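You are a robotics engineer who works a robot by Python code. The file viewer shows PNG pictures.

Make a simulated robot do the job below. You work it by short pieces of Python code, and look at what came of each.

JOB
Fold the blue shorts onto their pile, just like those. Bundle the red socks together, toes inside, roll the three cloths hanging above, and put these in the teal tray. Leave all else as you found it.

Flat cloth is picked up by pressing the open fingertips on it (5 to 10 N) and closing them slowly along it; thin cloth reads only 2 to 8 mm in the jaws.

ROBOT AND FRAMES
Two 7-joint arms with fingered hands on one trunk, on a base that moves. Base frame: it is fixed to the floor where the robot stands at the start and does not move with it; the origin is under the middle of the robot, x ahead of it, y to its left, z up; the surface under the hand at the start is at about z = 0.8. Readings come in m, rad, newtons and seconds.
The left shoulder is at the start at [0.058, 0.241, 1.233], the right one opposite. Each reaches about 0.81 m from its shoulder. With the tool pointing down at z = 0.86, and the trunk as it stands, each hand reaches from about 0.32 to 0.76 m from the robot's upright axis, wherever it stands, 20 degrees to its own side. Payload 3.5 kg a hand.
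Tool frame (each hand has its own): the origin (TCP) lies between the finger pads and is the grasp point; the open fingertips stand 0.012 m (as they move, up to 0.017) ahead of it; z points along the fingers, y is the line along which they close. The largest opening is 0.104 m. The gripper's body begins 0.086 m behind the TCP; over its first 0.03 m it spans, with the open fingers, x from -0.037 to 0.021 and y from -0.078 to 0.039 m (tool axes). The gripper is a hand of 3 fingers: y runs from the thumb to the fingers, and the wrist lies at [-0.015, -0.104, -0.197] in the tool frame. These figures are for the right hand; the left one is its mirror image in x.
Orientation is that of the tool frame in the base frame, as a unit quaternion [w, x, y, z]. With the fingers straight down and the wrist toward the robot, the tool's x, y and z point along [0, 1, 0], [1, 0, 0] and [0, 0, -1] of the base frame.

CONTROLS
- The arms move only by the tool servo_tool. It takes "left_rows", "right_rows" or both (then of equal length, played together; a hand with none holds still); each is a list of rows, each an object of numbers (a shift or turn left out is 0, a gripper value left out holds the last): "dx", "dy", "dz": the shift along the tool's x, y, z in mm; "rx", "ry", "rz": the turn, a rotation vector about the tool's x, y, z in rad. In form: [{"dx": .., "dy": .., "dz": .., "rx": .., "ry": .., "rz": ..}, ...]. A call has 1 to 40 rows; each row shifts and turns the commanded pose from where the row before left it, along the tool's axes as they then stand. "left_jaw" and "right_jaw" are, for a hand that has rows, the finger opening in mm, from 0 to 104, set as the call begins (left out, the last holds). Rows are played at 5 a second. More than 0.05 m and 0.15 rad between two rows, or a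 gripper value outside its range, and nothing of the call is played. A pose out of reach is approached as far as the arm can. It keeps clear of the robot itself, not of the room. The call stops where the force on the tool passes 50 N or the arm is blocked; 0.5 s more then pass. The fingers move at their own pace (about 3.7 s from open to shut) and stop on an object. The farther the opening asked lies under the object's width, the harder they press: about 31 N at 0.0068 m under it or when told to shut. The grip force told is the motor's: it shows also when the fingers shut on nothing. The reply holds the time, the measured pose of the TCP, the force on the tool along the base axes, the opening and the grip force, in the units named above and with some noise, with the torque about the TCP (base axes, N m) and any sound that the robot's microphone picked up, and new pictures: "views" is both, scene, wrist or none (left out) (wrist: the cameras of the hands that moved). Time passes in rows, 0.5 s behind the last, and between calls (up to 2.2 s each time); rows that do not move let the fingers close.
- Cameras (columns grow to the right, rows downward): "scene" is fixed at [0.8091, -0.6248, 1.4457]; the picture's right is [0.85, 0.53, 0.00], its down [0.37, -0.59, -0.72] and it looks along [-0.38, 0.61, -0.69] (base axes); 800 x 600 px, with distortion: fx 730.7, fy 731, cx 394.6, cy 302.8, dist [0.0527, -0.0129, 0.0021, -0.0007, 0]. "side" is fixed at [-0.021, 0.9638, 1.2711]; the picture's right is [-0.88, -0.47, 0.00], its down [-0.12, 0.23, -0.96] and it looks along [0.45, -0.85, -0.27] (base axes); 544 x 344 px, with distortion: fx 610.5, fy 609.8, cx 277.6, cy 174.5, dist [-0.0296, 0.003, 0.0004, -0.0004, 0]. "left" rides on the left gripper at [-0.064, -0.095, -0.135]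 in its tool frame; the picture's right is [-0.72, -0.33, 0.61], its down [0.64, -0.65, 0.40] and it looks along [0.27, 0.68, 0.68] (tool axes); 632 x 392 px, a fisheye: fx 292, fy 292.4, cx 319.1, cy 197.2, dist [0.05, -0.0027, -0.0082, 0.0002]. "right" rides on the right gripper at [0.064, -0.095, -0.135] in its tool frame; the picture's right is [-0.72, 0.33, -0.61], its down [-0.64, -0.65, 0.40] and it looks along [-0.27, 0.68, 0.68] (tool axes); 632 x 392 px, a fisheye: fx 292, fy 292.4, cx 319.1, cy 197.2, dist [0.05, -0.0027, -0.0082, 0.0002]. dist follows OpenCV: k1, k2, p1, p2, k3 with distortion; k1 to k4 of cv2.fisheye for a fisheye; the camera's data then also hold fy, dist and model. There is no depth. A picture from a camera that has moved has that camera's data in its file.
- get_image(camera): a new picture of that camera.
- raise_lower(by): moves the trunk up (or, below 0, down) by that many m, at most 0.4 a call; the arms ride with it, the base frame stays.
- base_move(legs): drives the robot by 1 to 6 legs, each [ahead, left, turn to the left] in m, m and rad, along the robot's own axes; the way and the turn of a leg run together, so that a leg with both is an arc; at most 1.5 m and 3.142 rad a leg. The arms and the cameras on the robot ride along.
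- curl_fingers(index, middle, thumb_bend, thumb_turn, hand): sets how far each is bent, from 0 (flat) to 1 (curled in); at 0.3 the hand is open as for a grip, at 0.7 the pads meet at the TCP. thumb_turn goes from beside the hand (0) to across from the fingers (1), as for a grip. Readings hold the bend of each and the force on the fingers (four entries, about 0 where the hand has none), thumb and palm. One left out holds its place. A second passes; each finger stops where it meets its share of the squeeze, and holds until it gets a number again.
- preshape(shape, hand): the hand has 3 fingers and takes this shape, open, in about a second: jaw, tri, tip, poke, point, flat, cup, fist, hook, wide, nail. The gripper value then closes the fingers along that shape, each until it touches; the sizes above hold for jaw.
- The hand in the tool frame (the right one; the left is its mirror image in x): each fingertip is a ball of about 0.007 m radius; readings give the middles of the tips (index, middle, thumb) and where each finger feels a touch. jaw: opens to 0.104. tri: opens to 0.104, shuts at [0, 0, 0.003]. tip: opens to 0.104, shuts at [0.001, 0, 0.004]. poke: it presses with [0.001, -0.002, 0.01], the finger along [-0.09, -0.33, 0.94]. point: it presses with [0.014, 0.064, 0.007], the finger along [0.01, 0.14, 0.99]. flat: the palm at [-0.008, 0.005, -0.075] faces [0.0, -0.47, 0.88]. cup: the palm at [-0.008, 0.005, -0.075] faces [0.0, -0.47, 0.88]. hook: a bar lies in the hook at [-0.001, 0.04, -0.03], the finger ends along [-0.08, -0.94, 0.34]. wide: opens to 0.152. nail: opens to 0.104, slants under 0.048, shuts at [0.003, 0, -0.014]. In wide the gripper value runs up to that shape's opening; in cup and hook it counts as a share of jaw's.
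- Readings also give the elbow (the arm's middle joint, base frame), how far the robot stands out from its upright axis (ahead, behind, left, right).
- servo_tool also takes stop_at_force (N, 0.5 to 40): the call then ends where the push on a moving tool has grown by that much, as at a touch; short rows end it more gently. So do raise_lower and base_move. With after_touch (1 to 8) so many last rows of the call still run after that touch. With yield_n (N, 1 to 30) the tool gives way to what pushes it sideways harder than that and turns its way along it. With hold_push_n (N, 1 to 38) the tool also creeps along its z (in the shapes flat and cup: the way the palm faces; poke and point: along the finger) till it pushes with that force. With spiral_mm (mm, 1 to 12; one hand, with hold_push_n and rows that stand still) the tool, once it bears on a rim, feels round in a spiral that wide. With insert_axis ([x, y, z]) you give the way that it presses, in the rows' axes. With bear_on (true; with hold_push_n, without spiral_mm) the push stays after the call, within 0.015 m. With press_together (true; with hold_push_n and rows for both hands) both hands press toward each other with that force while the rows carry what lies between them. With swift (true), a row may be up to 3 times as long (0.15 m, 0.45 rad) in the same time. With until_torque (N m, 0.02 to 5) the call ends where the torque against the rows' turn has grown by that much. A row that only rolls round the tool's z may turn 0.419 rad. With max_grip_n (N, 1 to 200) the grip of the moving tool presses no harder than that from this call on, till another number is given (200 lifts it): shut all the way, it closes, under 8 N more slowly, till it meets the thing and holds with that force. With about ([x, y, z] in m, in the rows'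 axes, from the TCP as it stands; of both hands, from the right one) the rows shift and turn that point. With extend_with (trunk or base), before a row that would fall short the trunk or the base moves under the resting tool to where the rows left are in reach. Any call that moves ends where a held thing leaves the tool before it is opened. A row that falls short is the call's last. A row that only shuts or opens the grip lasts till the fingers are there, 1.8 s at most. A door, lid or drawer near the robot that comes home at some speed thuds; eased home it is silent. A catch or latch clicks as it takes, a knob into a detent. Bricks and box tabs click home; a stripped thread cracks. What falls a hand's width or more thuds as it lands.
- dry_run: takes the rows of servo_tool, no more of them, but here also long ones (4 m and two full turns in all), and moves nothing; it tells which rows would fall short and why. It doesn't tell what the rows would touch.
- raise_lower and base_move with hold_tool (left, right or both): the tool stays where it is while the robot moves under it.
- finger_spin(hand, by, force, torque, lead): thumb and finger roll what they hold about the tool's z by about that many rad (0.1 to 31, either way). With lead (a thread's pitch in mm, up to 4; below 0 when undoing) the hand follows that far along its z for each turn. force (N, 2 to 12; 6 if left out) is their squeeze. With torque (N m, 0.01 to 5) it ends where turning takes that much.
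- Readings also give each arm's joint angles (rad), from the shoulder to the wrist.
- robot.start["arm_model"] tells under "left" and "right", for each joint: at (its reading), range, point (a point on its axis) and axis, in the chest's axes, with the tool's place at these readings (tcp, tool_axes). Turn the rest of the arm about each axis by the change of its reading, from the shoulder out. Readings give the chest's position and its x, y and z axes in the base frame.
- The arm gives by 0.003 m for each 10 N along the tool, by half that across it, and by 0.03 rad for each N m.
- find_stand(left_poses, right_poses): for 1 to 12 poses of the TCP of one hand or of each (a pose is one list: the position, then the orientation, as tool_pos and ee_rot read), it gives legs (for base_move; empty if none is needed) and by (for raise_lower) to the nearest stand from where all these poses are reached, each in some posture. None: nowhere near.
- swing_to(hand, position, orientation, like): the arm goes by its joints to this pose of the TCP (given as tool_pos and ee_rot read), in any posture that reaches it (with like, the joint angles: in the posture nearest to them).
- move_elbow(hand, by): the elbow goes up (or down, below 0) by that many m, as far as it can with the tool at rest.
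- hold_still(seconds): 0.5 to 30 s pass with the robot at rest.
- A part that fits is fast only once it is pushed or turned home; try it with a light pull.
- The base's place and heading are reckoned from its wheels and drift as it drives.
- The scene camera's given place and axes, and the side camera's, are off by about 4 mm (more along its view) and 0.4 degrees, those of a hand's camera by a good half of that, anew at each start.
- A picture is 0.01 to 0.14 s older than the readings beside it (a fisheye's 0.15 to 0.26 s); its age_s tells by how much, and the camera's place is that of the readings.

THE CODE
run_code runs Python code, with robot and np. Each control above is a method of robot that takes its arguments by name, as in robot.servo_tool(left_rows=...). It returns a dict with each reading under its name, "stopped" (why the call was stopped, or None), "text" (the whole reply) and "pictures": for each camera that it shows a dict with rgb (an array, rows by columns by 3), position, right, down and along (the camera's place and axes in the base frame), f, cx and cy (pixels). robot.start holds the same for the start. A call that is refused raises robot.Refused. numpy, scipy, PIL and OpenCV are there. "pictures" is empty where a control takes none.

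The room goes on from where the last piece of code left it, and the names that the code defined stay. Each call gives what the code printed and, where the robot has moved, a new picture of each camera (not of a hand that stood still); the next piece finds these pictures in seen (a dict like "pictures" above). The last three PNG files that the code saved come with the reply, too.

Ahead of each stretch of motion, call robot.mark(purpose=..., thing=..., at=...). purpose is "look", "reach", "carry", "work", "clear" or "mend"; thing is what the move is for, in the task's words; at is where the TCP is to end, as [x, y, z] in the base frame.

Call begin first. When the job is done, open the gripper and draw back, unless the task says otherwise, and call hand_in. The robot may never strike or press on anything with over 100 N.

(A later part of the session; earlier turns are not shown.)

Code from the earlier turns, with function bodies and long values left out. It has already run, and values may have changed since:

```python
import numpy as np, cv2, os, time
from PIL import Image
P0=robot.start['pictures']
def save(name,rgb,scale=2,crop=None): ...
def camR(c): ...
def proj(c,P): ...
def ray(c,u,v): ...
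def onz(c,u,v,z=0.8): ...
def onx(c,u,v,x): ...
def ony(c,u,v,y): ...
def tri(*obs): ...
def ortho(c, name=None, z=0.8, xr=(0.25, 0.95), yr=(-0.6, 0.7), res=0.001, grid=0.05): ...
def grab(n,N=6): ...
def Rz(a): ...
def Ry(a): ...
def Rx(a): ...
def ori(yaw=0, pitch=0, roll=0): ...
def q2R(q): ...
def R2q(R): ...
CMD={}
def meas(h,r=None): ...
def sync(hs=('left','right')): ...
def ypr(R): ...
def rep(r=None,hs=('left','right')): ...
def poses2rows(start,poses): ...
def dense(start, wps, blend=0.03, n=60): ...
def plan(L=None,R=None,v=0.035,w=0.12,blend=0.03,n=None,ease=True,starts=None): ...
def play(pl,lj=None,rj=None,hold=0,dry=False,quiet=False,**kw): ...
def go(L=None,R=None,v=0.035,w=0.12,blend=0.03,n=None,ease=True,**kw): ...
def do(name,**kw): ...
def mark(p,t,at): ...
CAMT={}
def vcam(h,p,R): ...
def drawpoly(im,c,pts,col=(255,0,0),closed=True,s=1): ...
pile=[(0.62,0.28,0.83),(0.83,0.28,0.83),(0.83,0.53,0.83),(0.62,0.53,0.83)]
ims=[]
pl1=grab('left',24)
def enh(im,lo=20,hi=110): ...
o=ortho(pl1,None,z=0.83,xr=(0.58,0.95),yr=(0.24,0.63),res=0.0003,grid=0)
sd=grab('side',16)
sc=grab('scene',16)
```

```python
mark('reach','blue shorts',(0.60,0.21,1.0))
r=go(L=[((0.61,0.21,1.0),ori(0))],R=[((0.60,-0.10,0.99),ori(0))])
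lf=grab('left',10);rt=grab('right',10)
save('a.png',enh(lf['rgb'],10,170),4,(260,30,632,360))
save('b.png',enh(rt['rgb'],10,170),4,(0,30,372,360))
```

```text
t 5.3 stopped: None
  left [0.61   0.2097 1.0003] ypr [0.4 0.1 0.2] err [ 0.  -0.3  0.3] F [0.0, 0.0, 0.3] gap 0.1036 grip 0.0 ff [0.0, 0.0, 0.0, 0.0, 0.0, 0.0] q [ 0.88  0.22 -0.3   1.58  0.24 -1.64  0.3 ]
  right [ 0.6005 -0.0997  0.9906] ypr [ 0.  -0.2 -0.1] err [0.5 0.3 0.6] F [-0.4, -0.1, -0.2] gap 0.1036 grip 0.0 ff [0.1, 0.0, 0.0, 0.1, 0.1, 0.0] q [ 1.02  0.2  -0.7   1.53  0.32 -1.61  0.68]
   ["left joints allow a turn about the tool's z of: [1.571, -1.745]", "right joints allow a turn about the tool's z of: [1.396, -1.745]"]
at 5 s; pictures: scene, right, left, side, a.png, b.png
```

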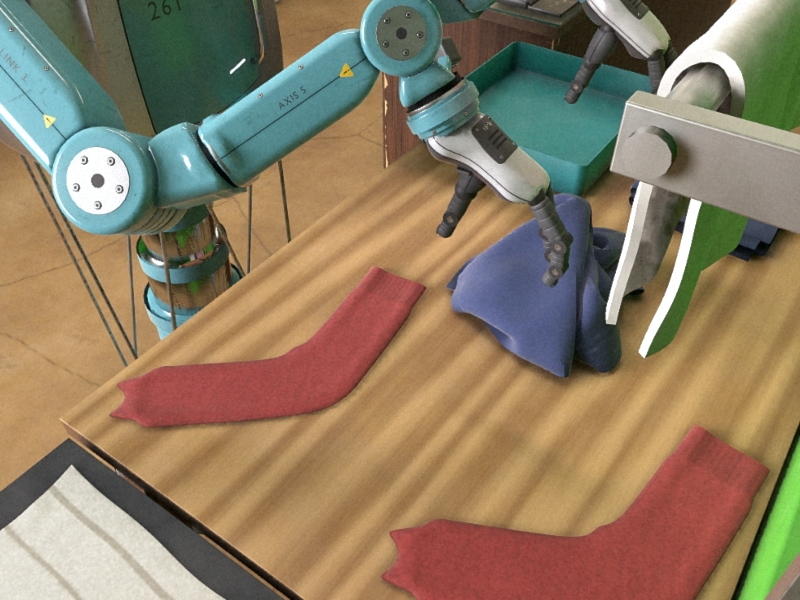

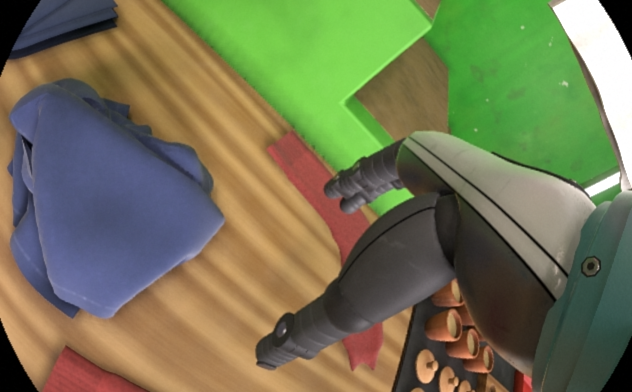

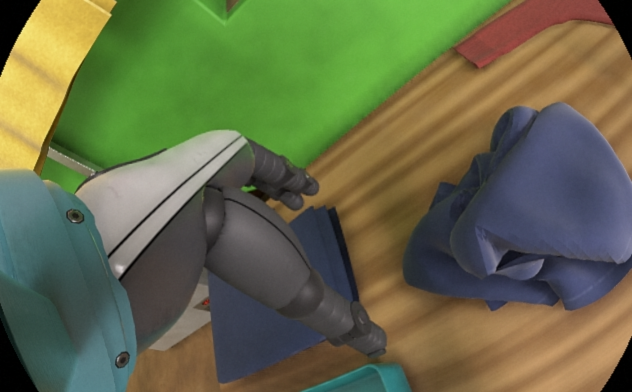

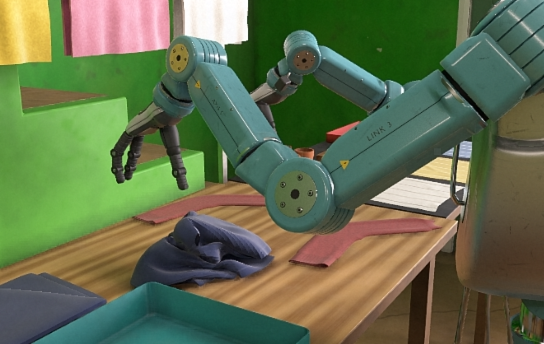

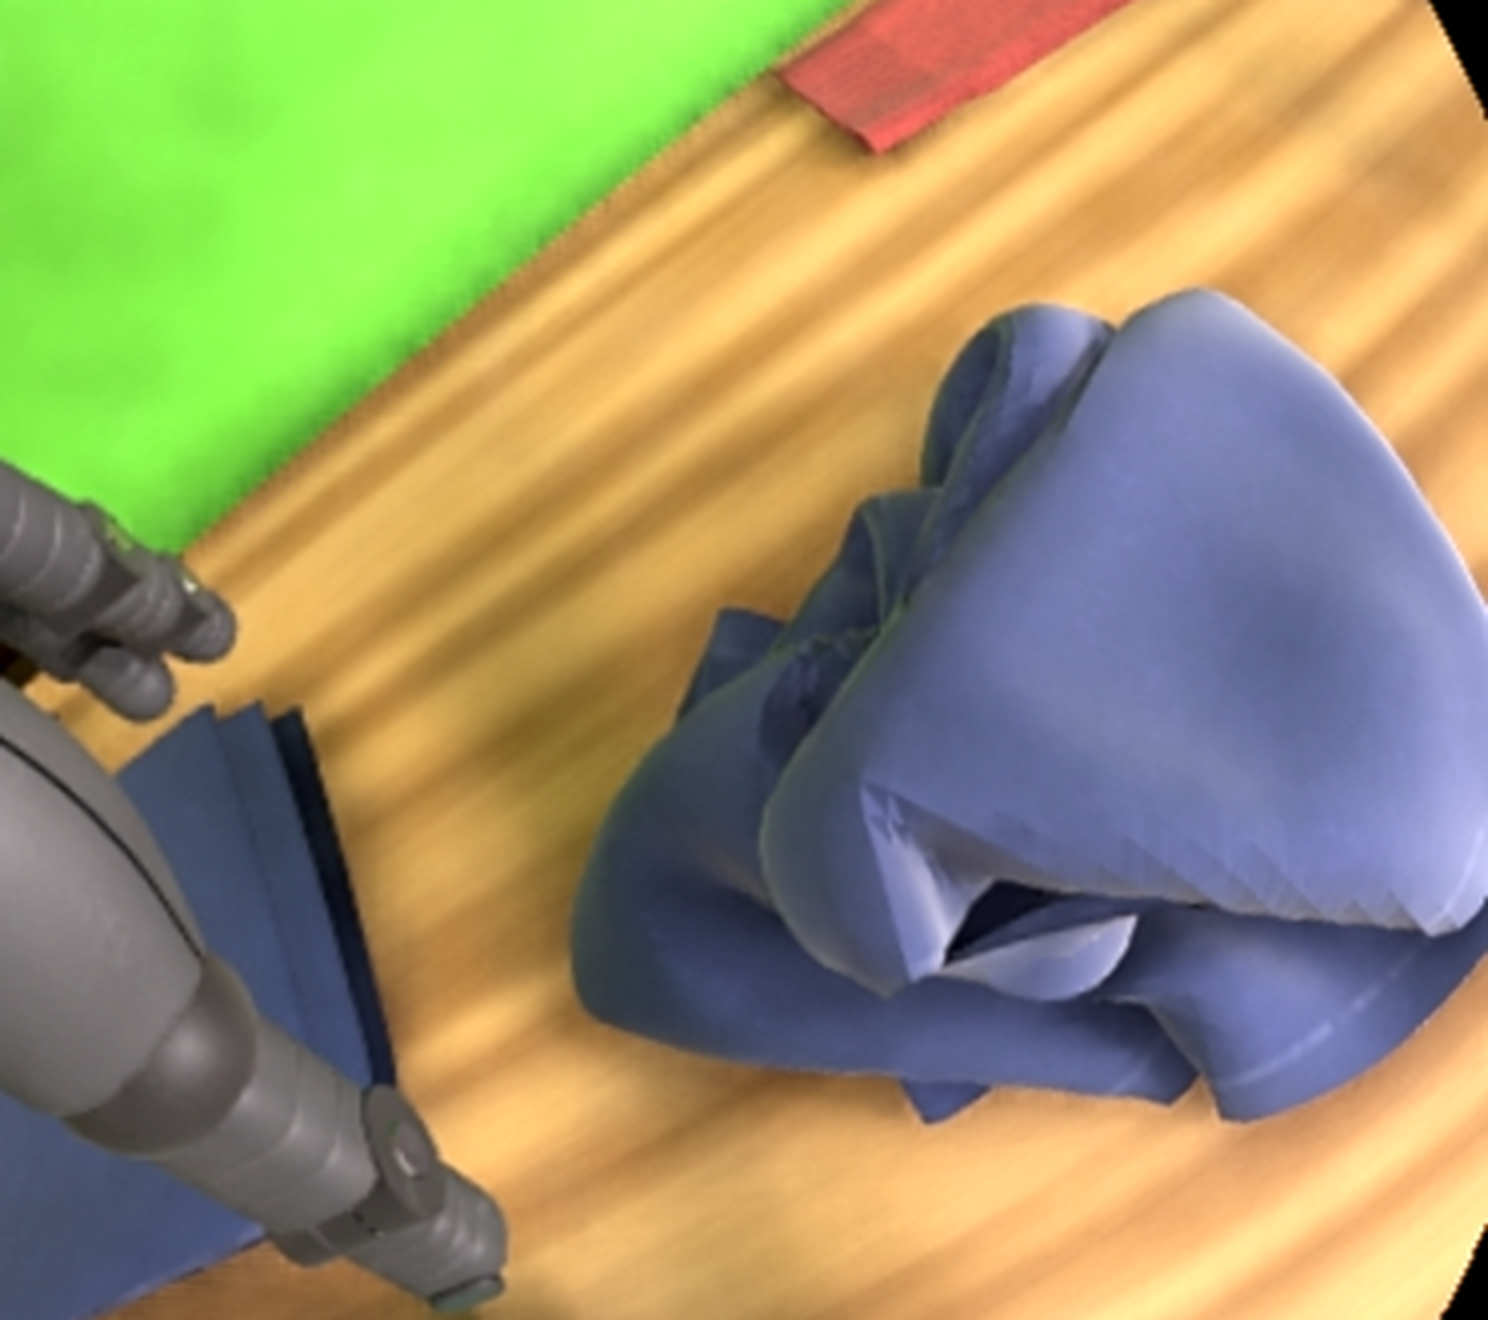

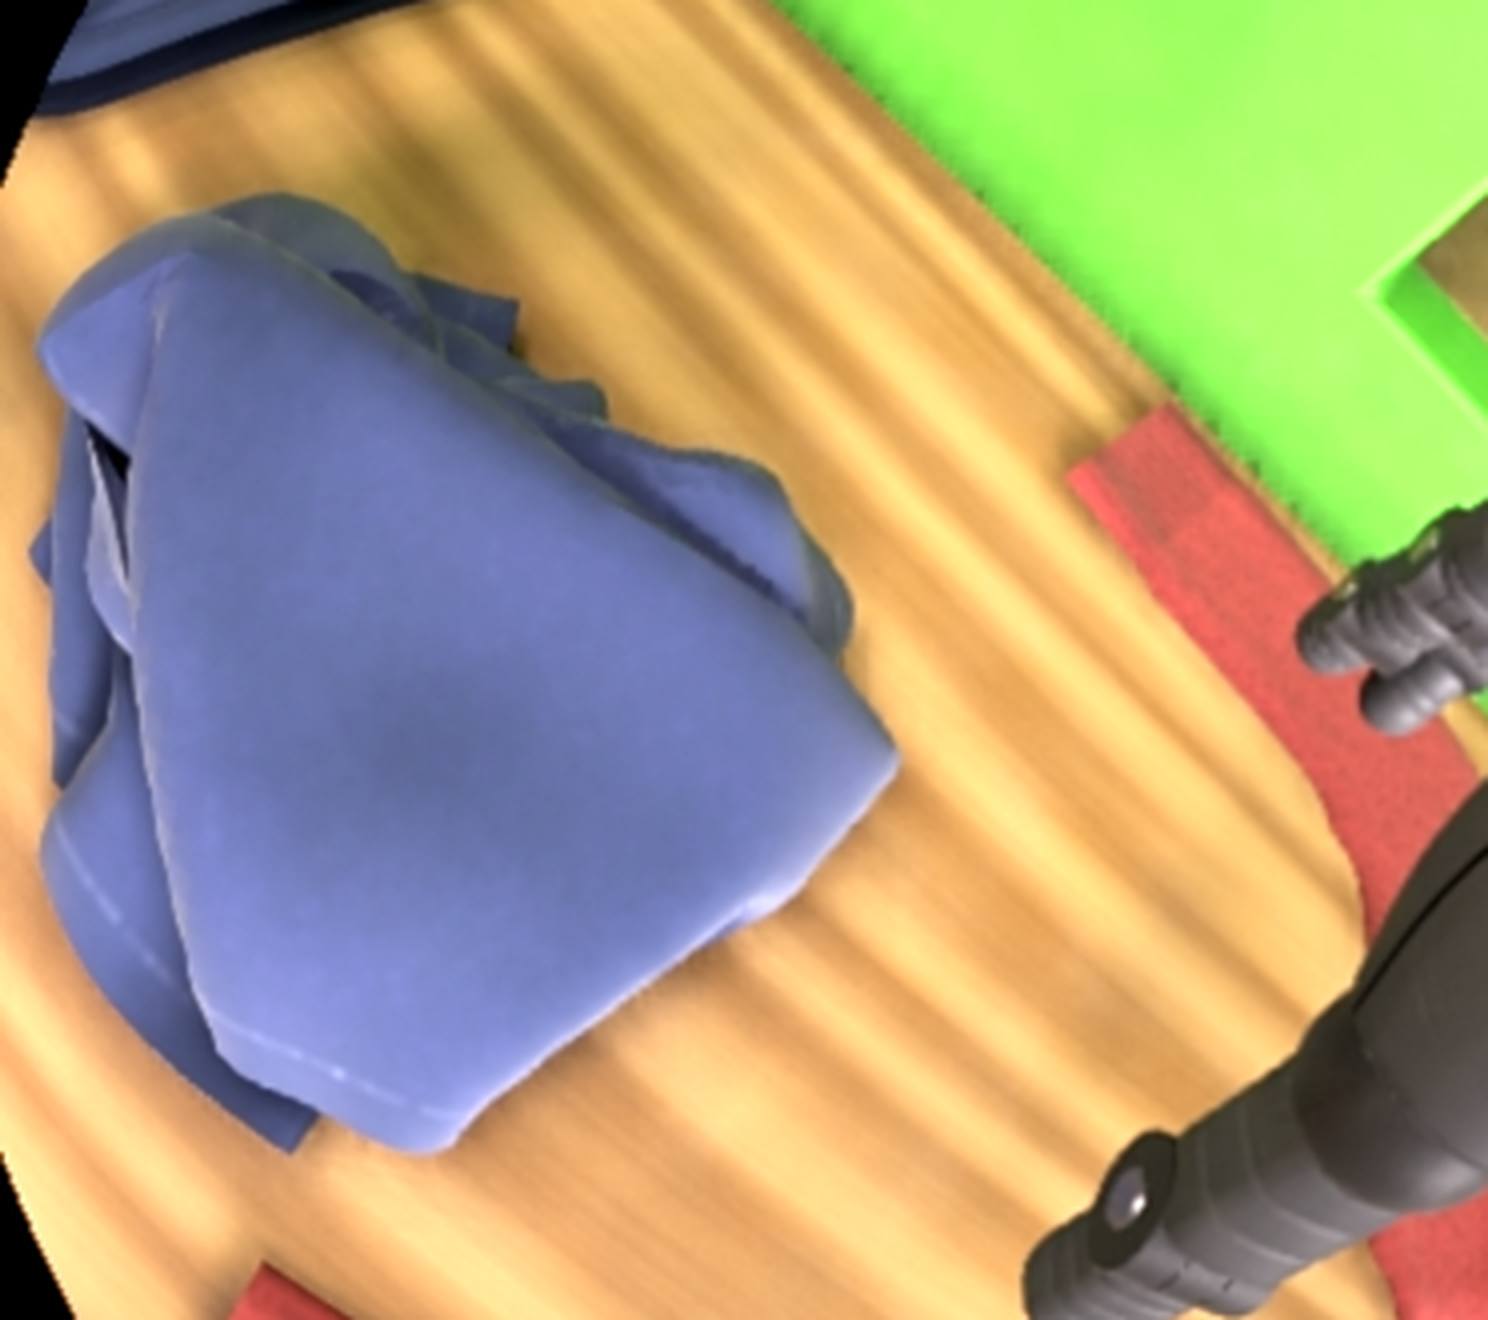

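```python
lf0,rt0,sc0,sd0=P0['left'],P0['right'],P0['scene'],P0['side']
def A(c,u,v,s=1,o=(0,0)): return (c,o[0]+(u+0.5)/s-0.5,o[1]+(v+0.5)/s-0.5)
L4=lambda u,v:A(lf,u,v,4,(260,30)); R4=lambda u,v:A(rt,u,v,4,(0,30))
print('top hem left',tri(L4(1432,935),R4(220,1052),A(lf0,1095,360,2.5),A(rt0,232,235,2.5),A(sd0,1565,355,6,(0,200))))
print('top hem right',tri(R4(440,1150),A(lf0,1166,282,2.5),A(rt0,325,293,2.5),A(sd0,1628,302,6,(0,200))))
print('pointed',tri(R4(900,762),A(rt0,545,205,2.5),A(sc0,675,1135,5,(430,150))))
print('lower hem corner',tri(R4(292,1153),A(lf0,1155,340,2.5),A(rt0,255,279,2.5),A(sd0,1645,342,6,(0,200)),A(sc0,85,685,5,(430,150))))
print('lower hem left',tri(L4(1225,1120),A(lf0,998,459,2.5),A(sd0,1452,465,6,(0,200))))
print('bulge hem',tri(L4(1170,1104),A(lf0,968,456,2.5),A(sd0,1405,470,6,(0,200))))
print('small corner',tri(L4(928,1122),A(lf0,866,479,2.5),A(sd0,1200,514,6,(0,200))))
print('peak',tri(L4(865,788),R4(192,252),A(sc0,715,238,5,(430,150))))
print('far corner',tri(L4(722,608),R4(517,300),A(sc0,1068,700,5,(430,150))))
print('tongue',tri(L4(1137,915),A(sd0,1335,258,6,(0,200))))
```

```text
top hem left (array([0.5056, 0.0332, 0.8127]), [0.0042, 0.0055, 0.0031, 0.0034, 0.0021])
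top hem right (array([ 0.5185, -0.0245,  0.807 ]), [0.0013, 0.0027, 0.0017, 0.0017])
pointed (array([ 0.6845, -0.0622,  0.8098]), [0.0009, 0.0018, 0.0011])
lower hem corner (array([0.4955, 0.004 , 0.8071]), [0.0021, 0.0028, 0.0015, 0.0005, 0.003])
lower hem left (array([0.5105, 0.1008, 0.8015]), [0.0014, 0.0017, 0.0015])
bulge hem (array([0.5224, 0.1106, 0.8024]), [0.0024, 0.0033, 0.0031])
small corner (array([0.5581, 0.164 , 0.8023]), [0.0023, 0.0029, 0.002])
peak (array([0.6012, 0.1289, 0.912 ]), [0.0022, 0.0031, 0.0041])
far corner (array([0.7138, 0.1212, 0.8172]), [0.0028, 0.0043, 0.003])
tongue (array([0.5569, 0.0937, 0.8564]), [0.0028, 0.0028])
at 5 s; pictures: none, as the robot has not moved
```

```python
lf=grab('left',30);rt=grab('right',30)
save('a.png',enh(lf['rgb'],30,110),14,(415,130,515,230))
save('b.png',enh(rt['rgb'],30,120),14,(70,75,170,150))
save('c.png',enh(sc['rgb'],10,120),12,(570,215,670,385))
```

```text
at 5 s; pictures: a.png, b.png
```

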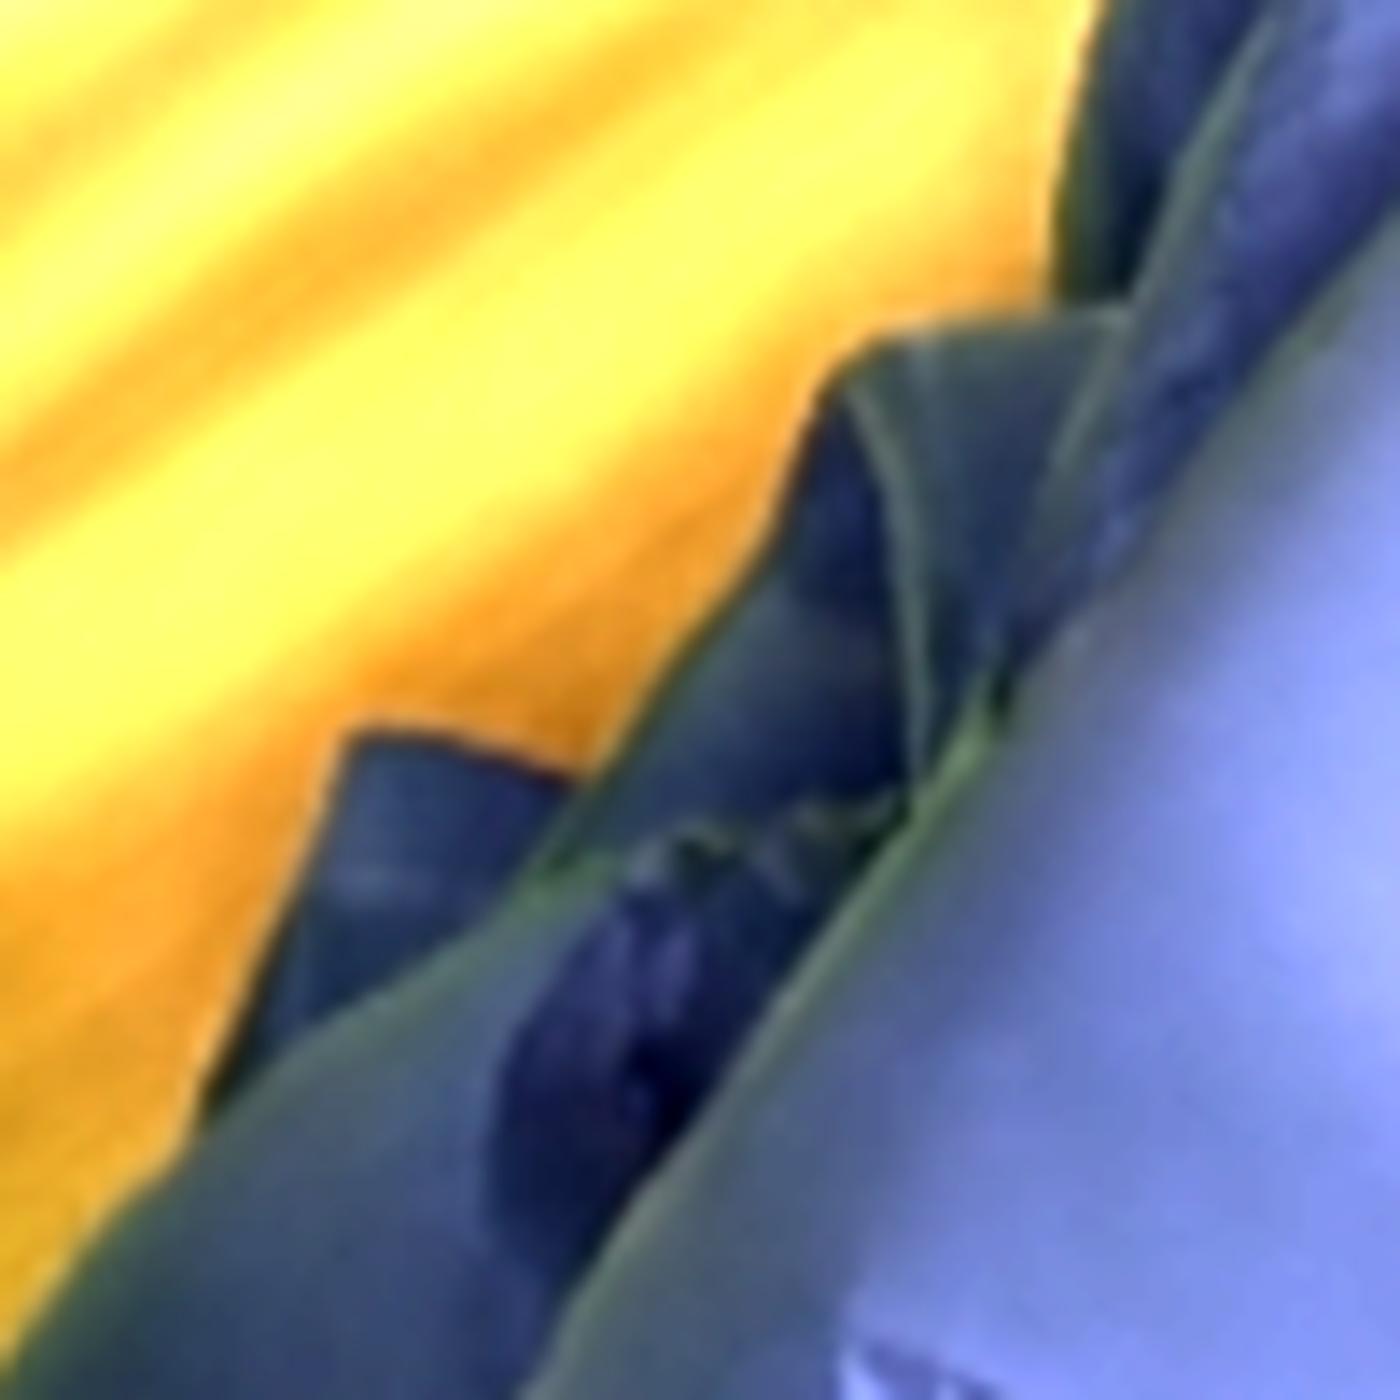

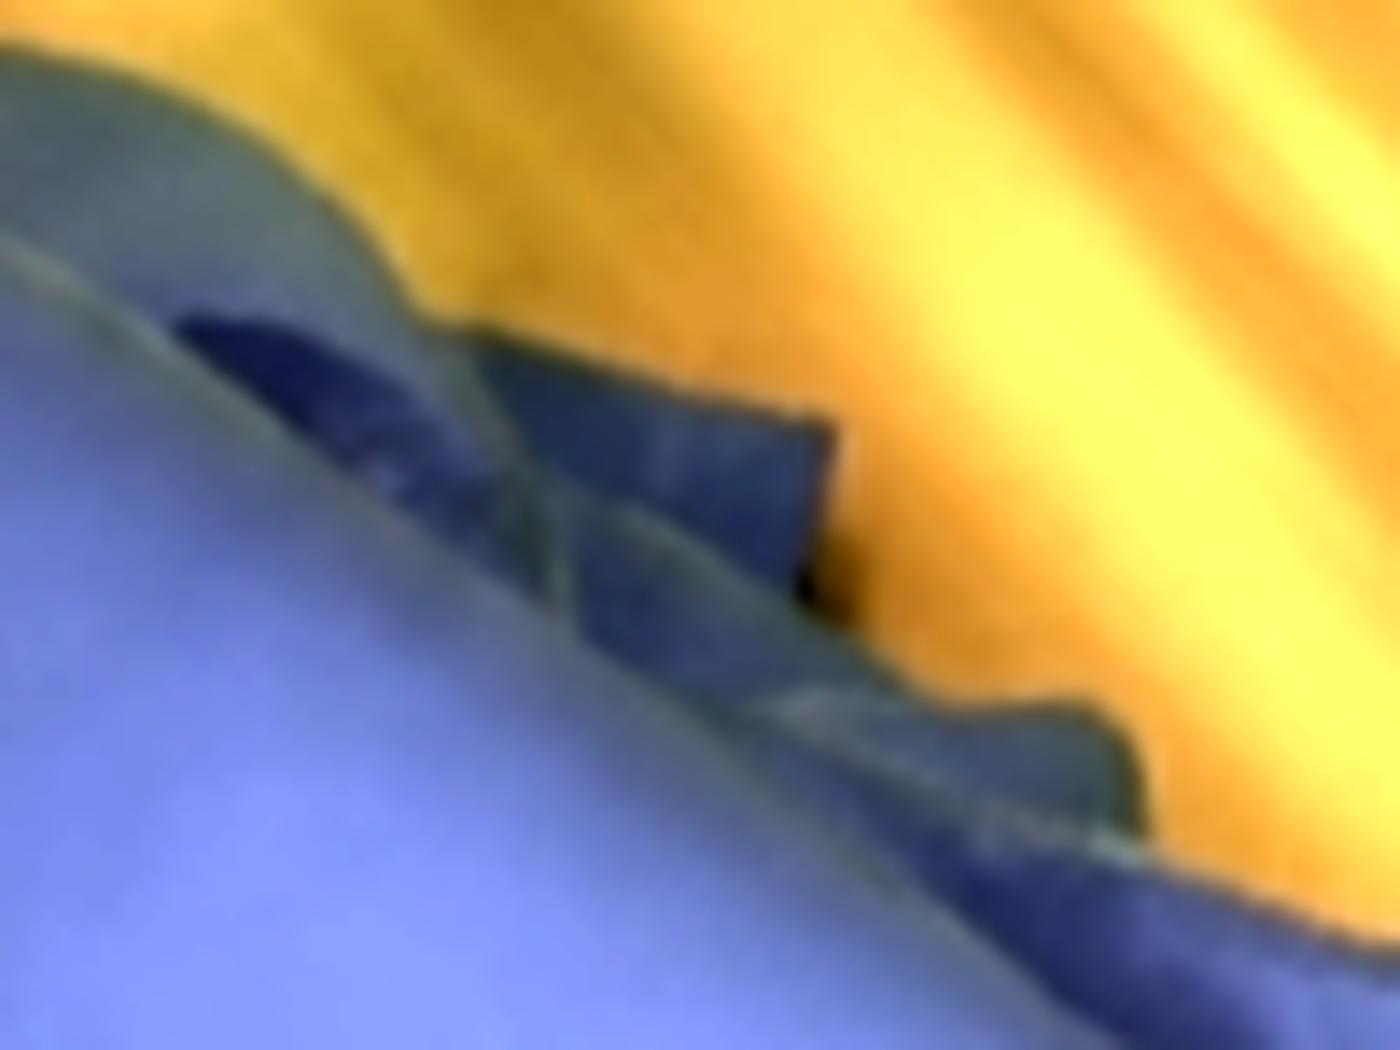

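```python
def down(h,z,f=5,v=0.005,**kw):
    p,R=CMD[h];w=[((p[0],p[1],z),R)]
    return go(**{('L' if h=='left' else 'R'):w},v=v,ease=False,stop_at_force=f,**kw)
def still(hs,n=1,**kw):
    if isinstance(hs,str): hs=(hs,)
    return play({h:[CMD[h]]*n for h in hs},**kw)
mark('reach','blue shorts',(0.545,0.005,0.815))
r=go(R=[((0.545,0.005,0.93),ori(0)),((0.545,0.005,0.835),ori(0))],rj=80)
r=down('right',0.805,5)
print(r['text'])
```

```text
t 7.3 stopped: None
  right [0.5454 0.005  0.8364] ypr [ 0.2  0.2 -0. ] err [0.4 0.  1.4] F [-0.3, -0.1, 1.8] gap 0.0818 grip 0.2 ff [0.0, 0.0, 0.1, 0.0, 0.1, 0.0] q [ 0.78  0.02 -0.94  1.35  0.04 -1.35  0.93]
   ["right joints allow a turn about the tool's z of: [1.047, -1.745]"]
t 8.6 stopped: stopped in row 4 (right hand): the force on the tool changed by as much as was asked; the commanded pose now lies on the row's line, as far along as the tool got
  right [0.5459 0.005  0.8274] ypr [-0.   0.5 -0.2] err [ 0.9  0.  22.4] F [0.0, -0.1, 1.8] gap 0.0814 grip 0.1 ff [0.0, 0.0, 0.1, 0.0, 0.0, 0.0] q [ 0.77  0.02 -0.95  1.32  0.02 -1.32  0.94]
   ["right joints allow a turn about the tool's z of: [1.047, -1.745]", "stopped in row 4 (right hand): the force on the tool changed by as much as was asked; the commanded pose now lies on the row's line, as far along as the tool got"]
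time_s: 8.6
left_tool_pos: [0.6097, 0.2106, 1.0002]
left_ee_rot: [0.0, 0.705, 0.71, 0.001]
left_ft_force: [0.3, 0.0, 0.5]
left_moment: [0.01, 0.1, 0.0]
left_finger_gap: 0.1036
left_finger_force: 0.1
left_shape: jaw
left_bend: [0.3, 0.3, 0.3, 0.97]
left_finger forces: [0.1, 0.0, 0.1, 0.0, 0.0, 0.1]
left_fingertips: [[-0.0066, 0.0581, 0.0031], [0.0105, 0.0592, 0.0039], [0.0, -0.0599, 0.0019]]
left_joint angles: [0.881, 0.216, -0.293, 1.583, 0.237, -1.644, 0.293]
left_elbow: [0.285, 0.297, 1.041]
right_tool_pos: [0.5459, 0.005, 0.8274]
right_ee_rot: [0.004, 0.707, 0.707, 0.002]
right_ft_force: [0.0, -0.1, 1.8]
right_moment: [0.08, -0.15, 0.02]
right_finger_gap: 0.0814
right_finger_force: 0.1
right_shape: jaw
right_bend: [0.39, 0.39, 0.38, 0.98]
right_finger forces: [0.0, 0.0, 0.1, 0.0, 0.0, 0.0]
right_fingertips: [[0.0059, 0.0479, 0.0035], [-0.0108, 0.0466, 0.0041], [-0.0001, -0.0484, 0.0032]]
right_joint angles: [0.773, 0.016, -0.946, 1.325, 0.019, -1.321, 0.941]
right_elbow: [0.258, -0.222, 1.006]
right joints allow a turn about the tool's z of: [1.047, -1.745]
trunk travel left (down, up): [-0.329, 0.425]
robot x, y, heading: [-0.0007, 0.0021, -0.002]
stands out: [0.69, 0.24, 0.36, 0.31]
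chest position: [0.0376, 0.0001, 1.2351]
chest axes: [[0.9945, 0.0, -0.105], [0.0, 1.0, -0.0001], [0.105, 0.0001, 0.9945]]
stopped in row 4 (right hand): the force on the tool changed by as much as was asked; the commanded pose now lies on the row's line, as far along as the tool got
at 9 s; pictures: scene, right, side
```

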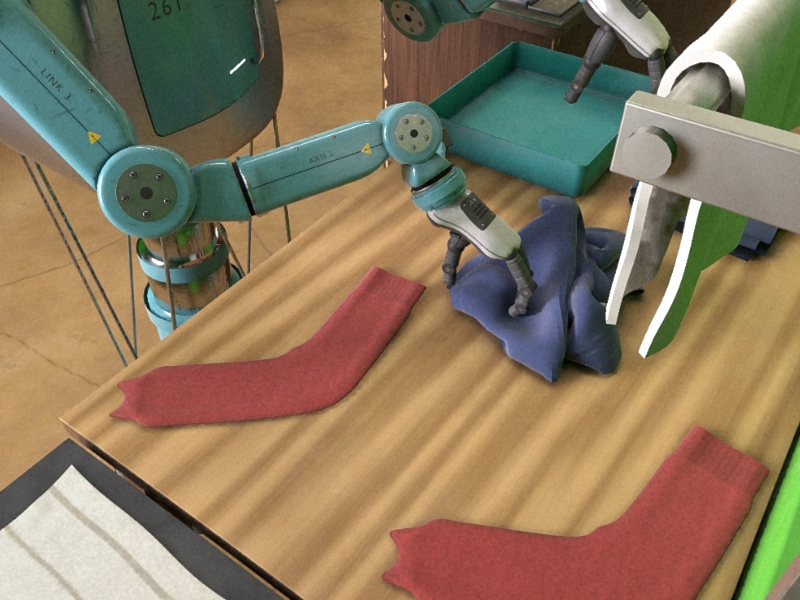

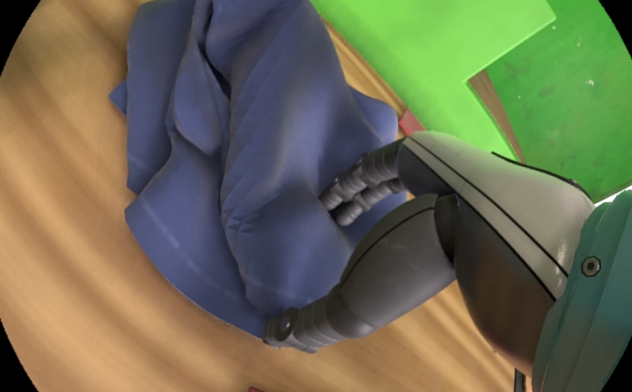

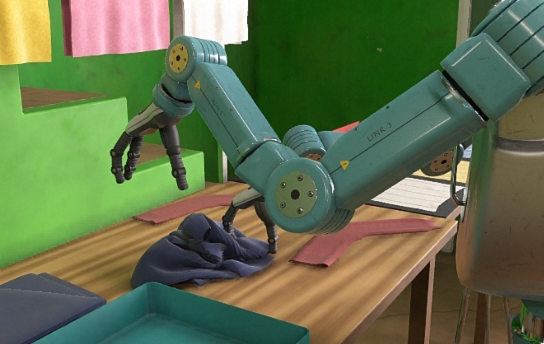

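```python
t0=time.time()
r=still('right',14,rj=0,hold_push_n=3)
print(time.time()-t0, r['right_fingertips'], r['right_bend'])
```

```text
t 15.6 stopped: None
  right [0.5457 0.0048 0.8282] ypr [-0.   0.3 -0.2] err [-0.2 -0.2  0.8] F [0.8, -0.7, 3.1] gap 0.0 grip 30.8 ff [0.0, 0.1, 0.0, 0.1, 0.0, 0.0] q [ 0.77  0.01 -0.94  1.33  0.02 -1.32  0.94]
   ["right joints allow a turn about the tool's z of: [1.047, -1.745]"]
129.48892784118652 [[0.006, 0.0091, 0.004], [-0.0113, 0.0012, 0.0054], [0.002, -0.011, 0.0029]] [0.68, 0.71, 0.68, 1.0]
at 16 s; pictures: scene, right, side
```

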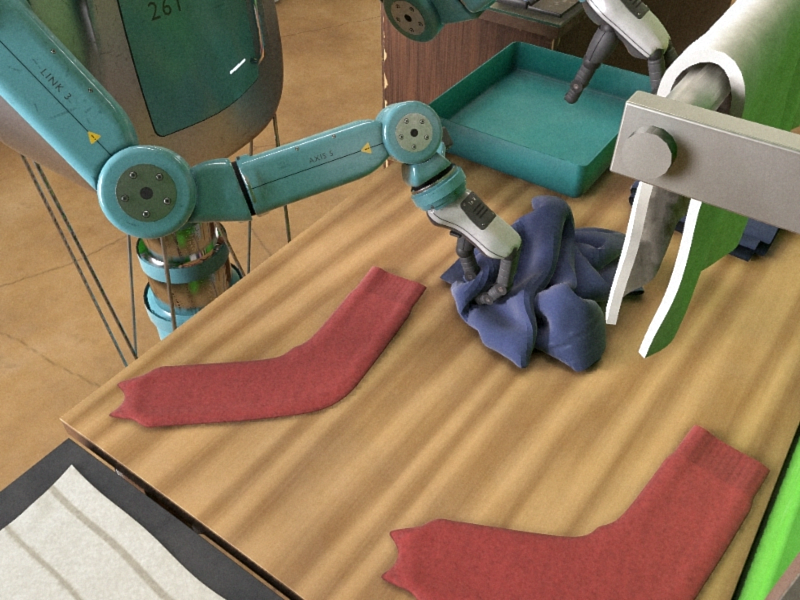

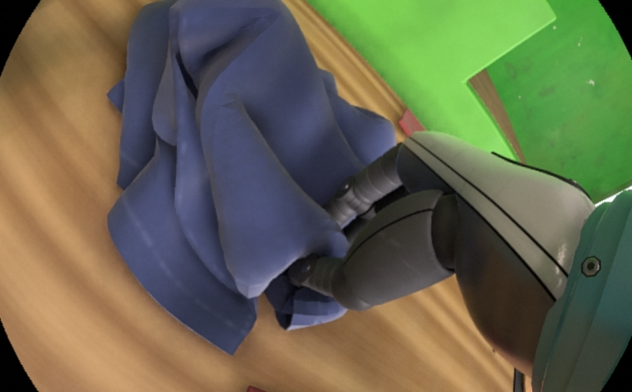

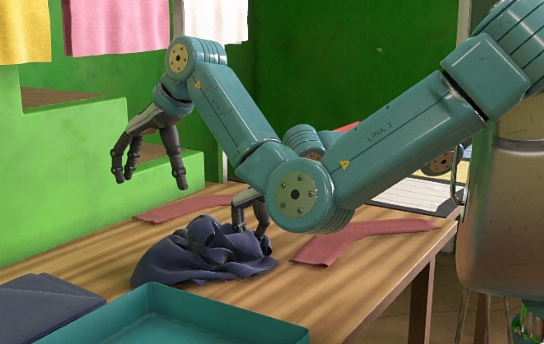

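```python
mark('work','blue shorts',(0.58,-0.03,1.30))
pl=plan(R=[((0.55,0.0,0.95),ori(0,5)),((0.58,-0.03,1.30),ori(10,55))],L=[((0.55,0.23,1.0),ori(-10)),((0.44,0.22,1.0),ori(-45,20))],v=0.03)
play(pl,dry=True)
t0=time.time();r=play(pl);print(time.time()-t0,r['right_fingertips'])
```

```text
dry 17 every row is in reach
left fingertips at the last pose, as now bent (base frame): [[0.475, 0.176, 1.017], [0.488, 0.187, 1.016], [0.401, 0.258, 0.978]]
right fingertips at the last pose, as now bent (base frame): [[0.589, -0.023, 1.304], [0.589, -0.041, 1.298], [0.578, -0.029, 1.288]]
t 19.5 stopped: None
  left [0.4399 0.2194 1.    ] ypr [-44.4  19.8   0.5] err [-0.1 -0.6  0. ] F [0.5, 0.4, 0.1] gap 0.1036 grip 0.1 ff [0.0, 0.0, 0.1, 0.0, 0.0, 0.0] q [ 0.23  0.47  0.16  2.24  1.07 -1.43 -0.38]
  right [ 0.582  -0.0307  1.2991] ypr [ 9.7 54.7  0.2] err [ 2.  -0.7 -0.9] F [-1.6, -0.7, -1.7] gap 0.0 grip 31.0 ff [0.0, 0.1, 0.0, 0.0, 0.1, 0.1] q [ 1.28  0.22 -0.79  2.01 -0.04 -1.44  0.8 ]
   ["left joints allow a turn about the tool's z of: [3.491, -1.571]", "right joints allow a turn about the tool's z of: [1.396, -4.014]"]
71.365713596344 [[0.0054, 0.0103, 0.0037], [-0.0113, 0.0012, 0.0054], [0.0037, -0.0094, 0.0033]]
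at 20 s; pictures: scene, right, left, side
```

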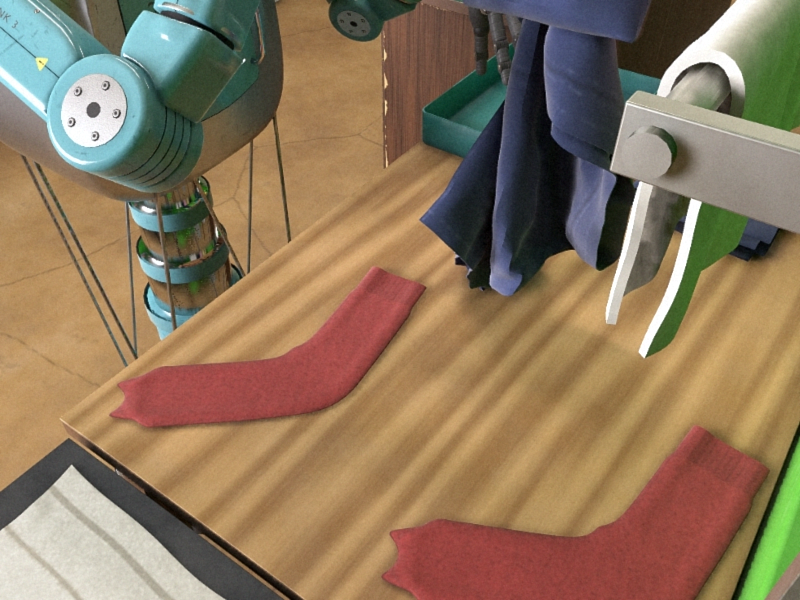

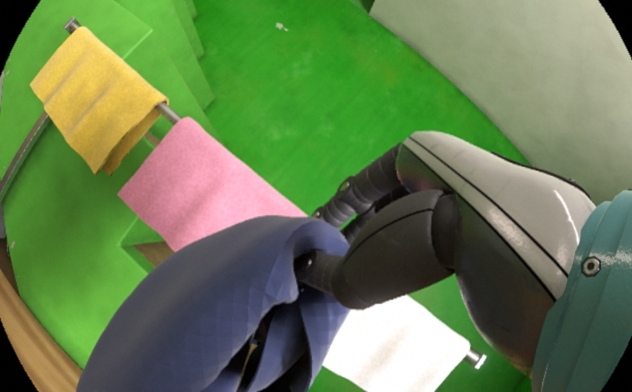

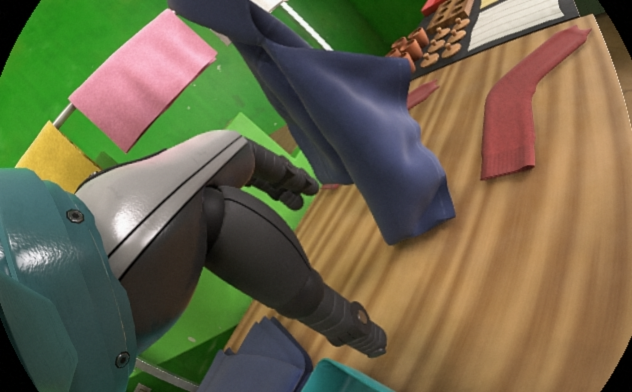

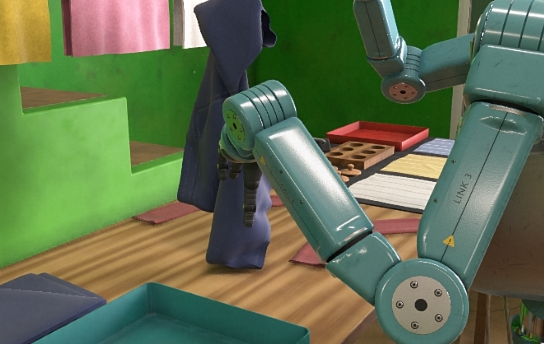

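```python
def grabs(N=8):
    global lf,rt,sc,sd
    lf=grab('left',N);rt=grab('right',N);sc=grab('scene',N);sd=grab('side',N)
grabs()
def gam(im,g=0.6): return (255*(im/255.)**g).astype(np.uint8)
save('a.png',enh(lf['rgb'],10,150),4.5,(160,0,480,270))
save('b.png',enh(sc['rgb'],0,150),4.5,(400,0,670,310))
save('c.png',enh(sd['rgb'],10,130),5,(160,0,300,280))
```

```text
at 23 s; pictures: a.png, b.png, c.png
```

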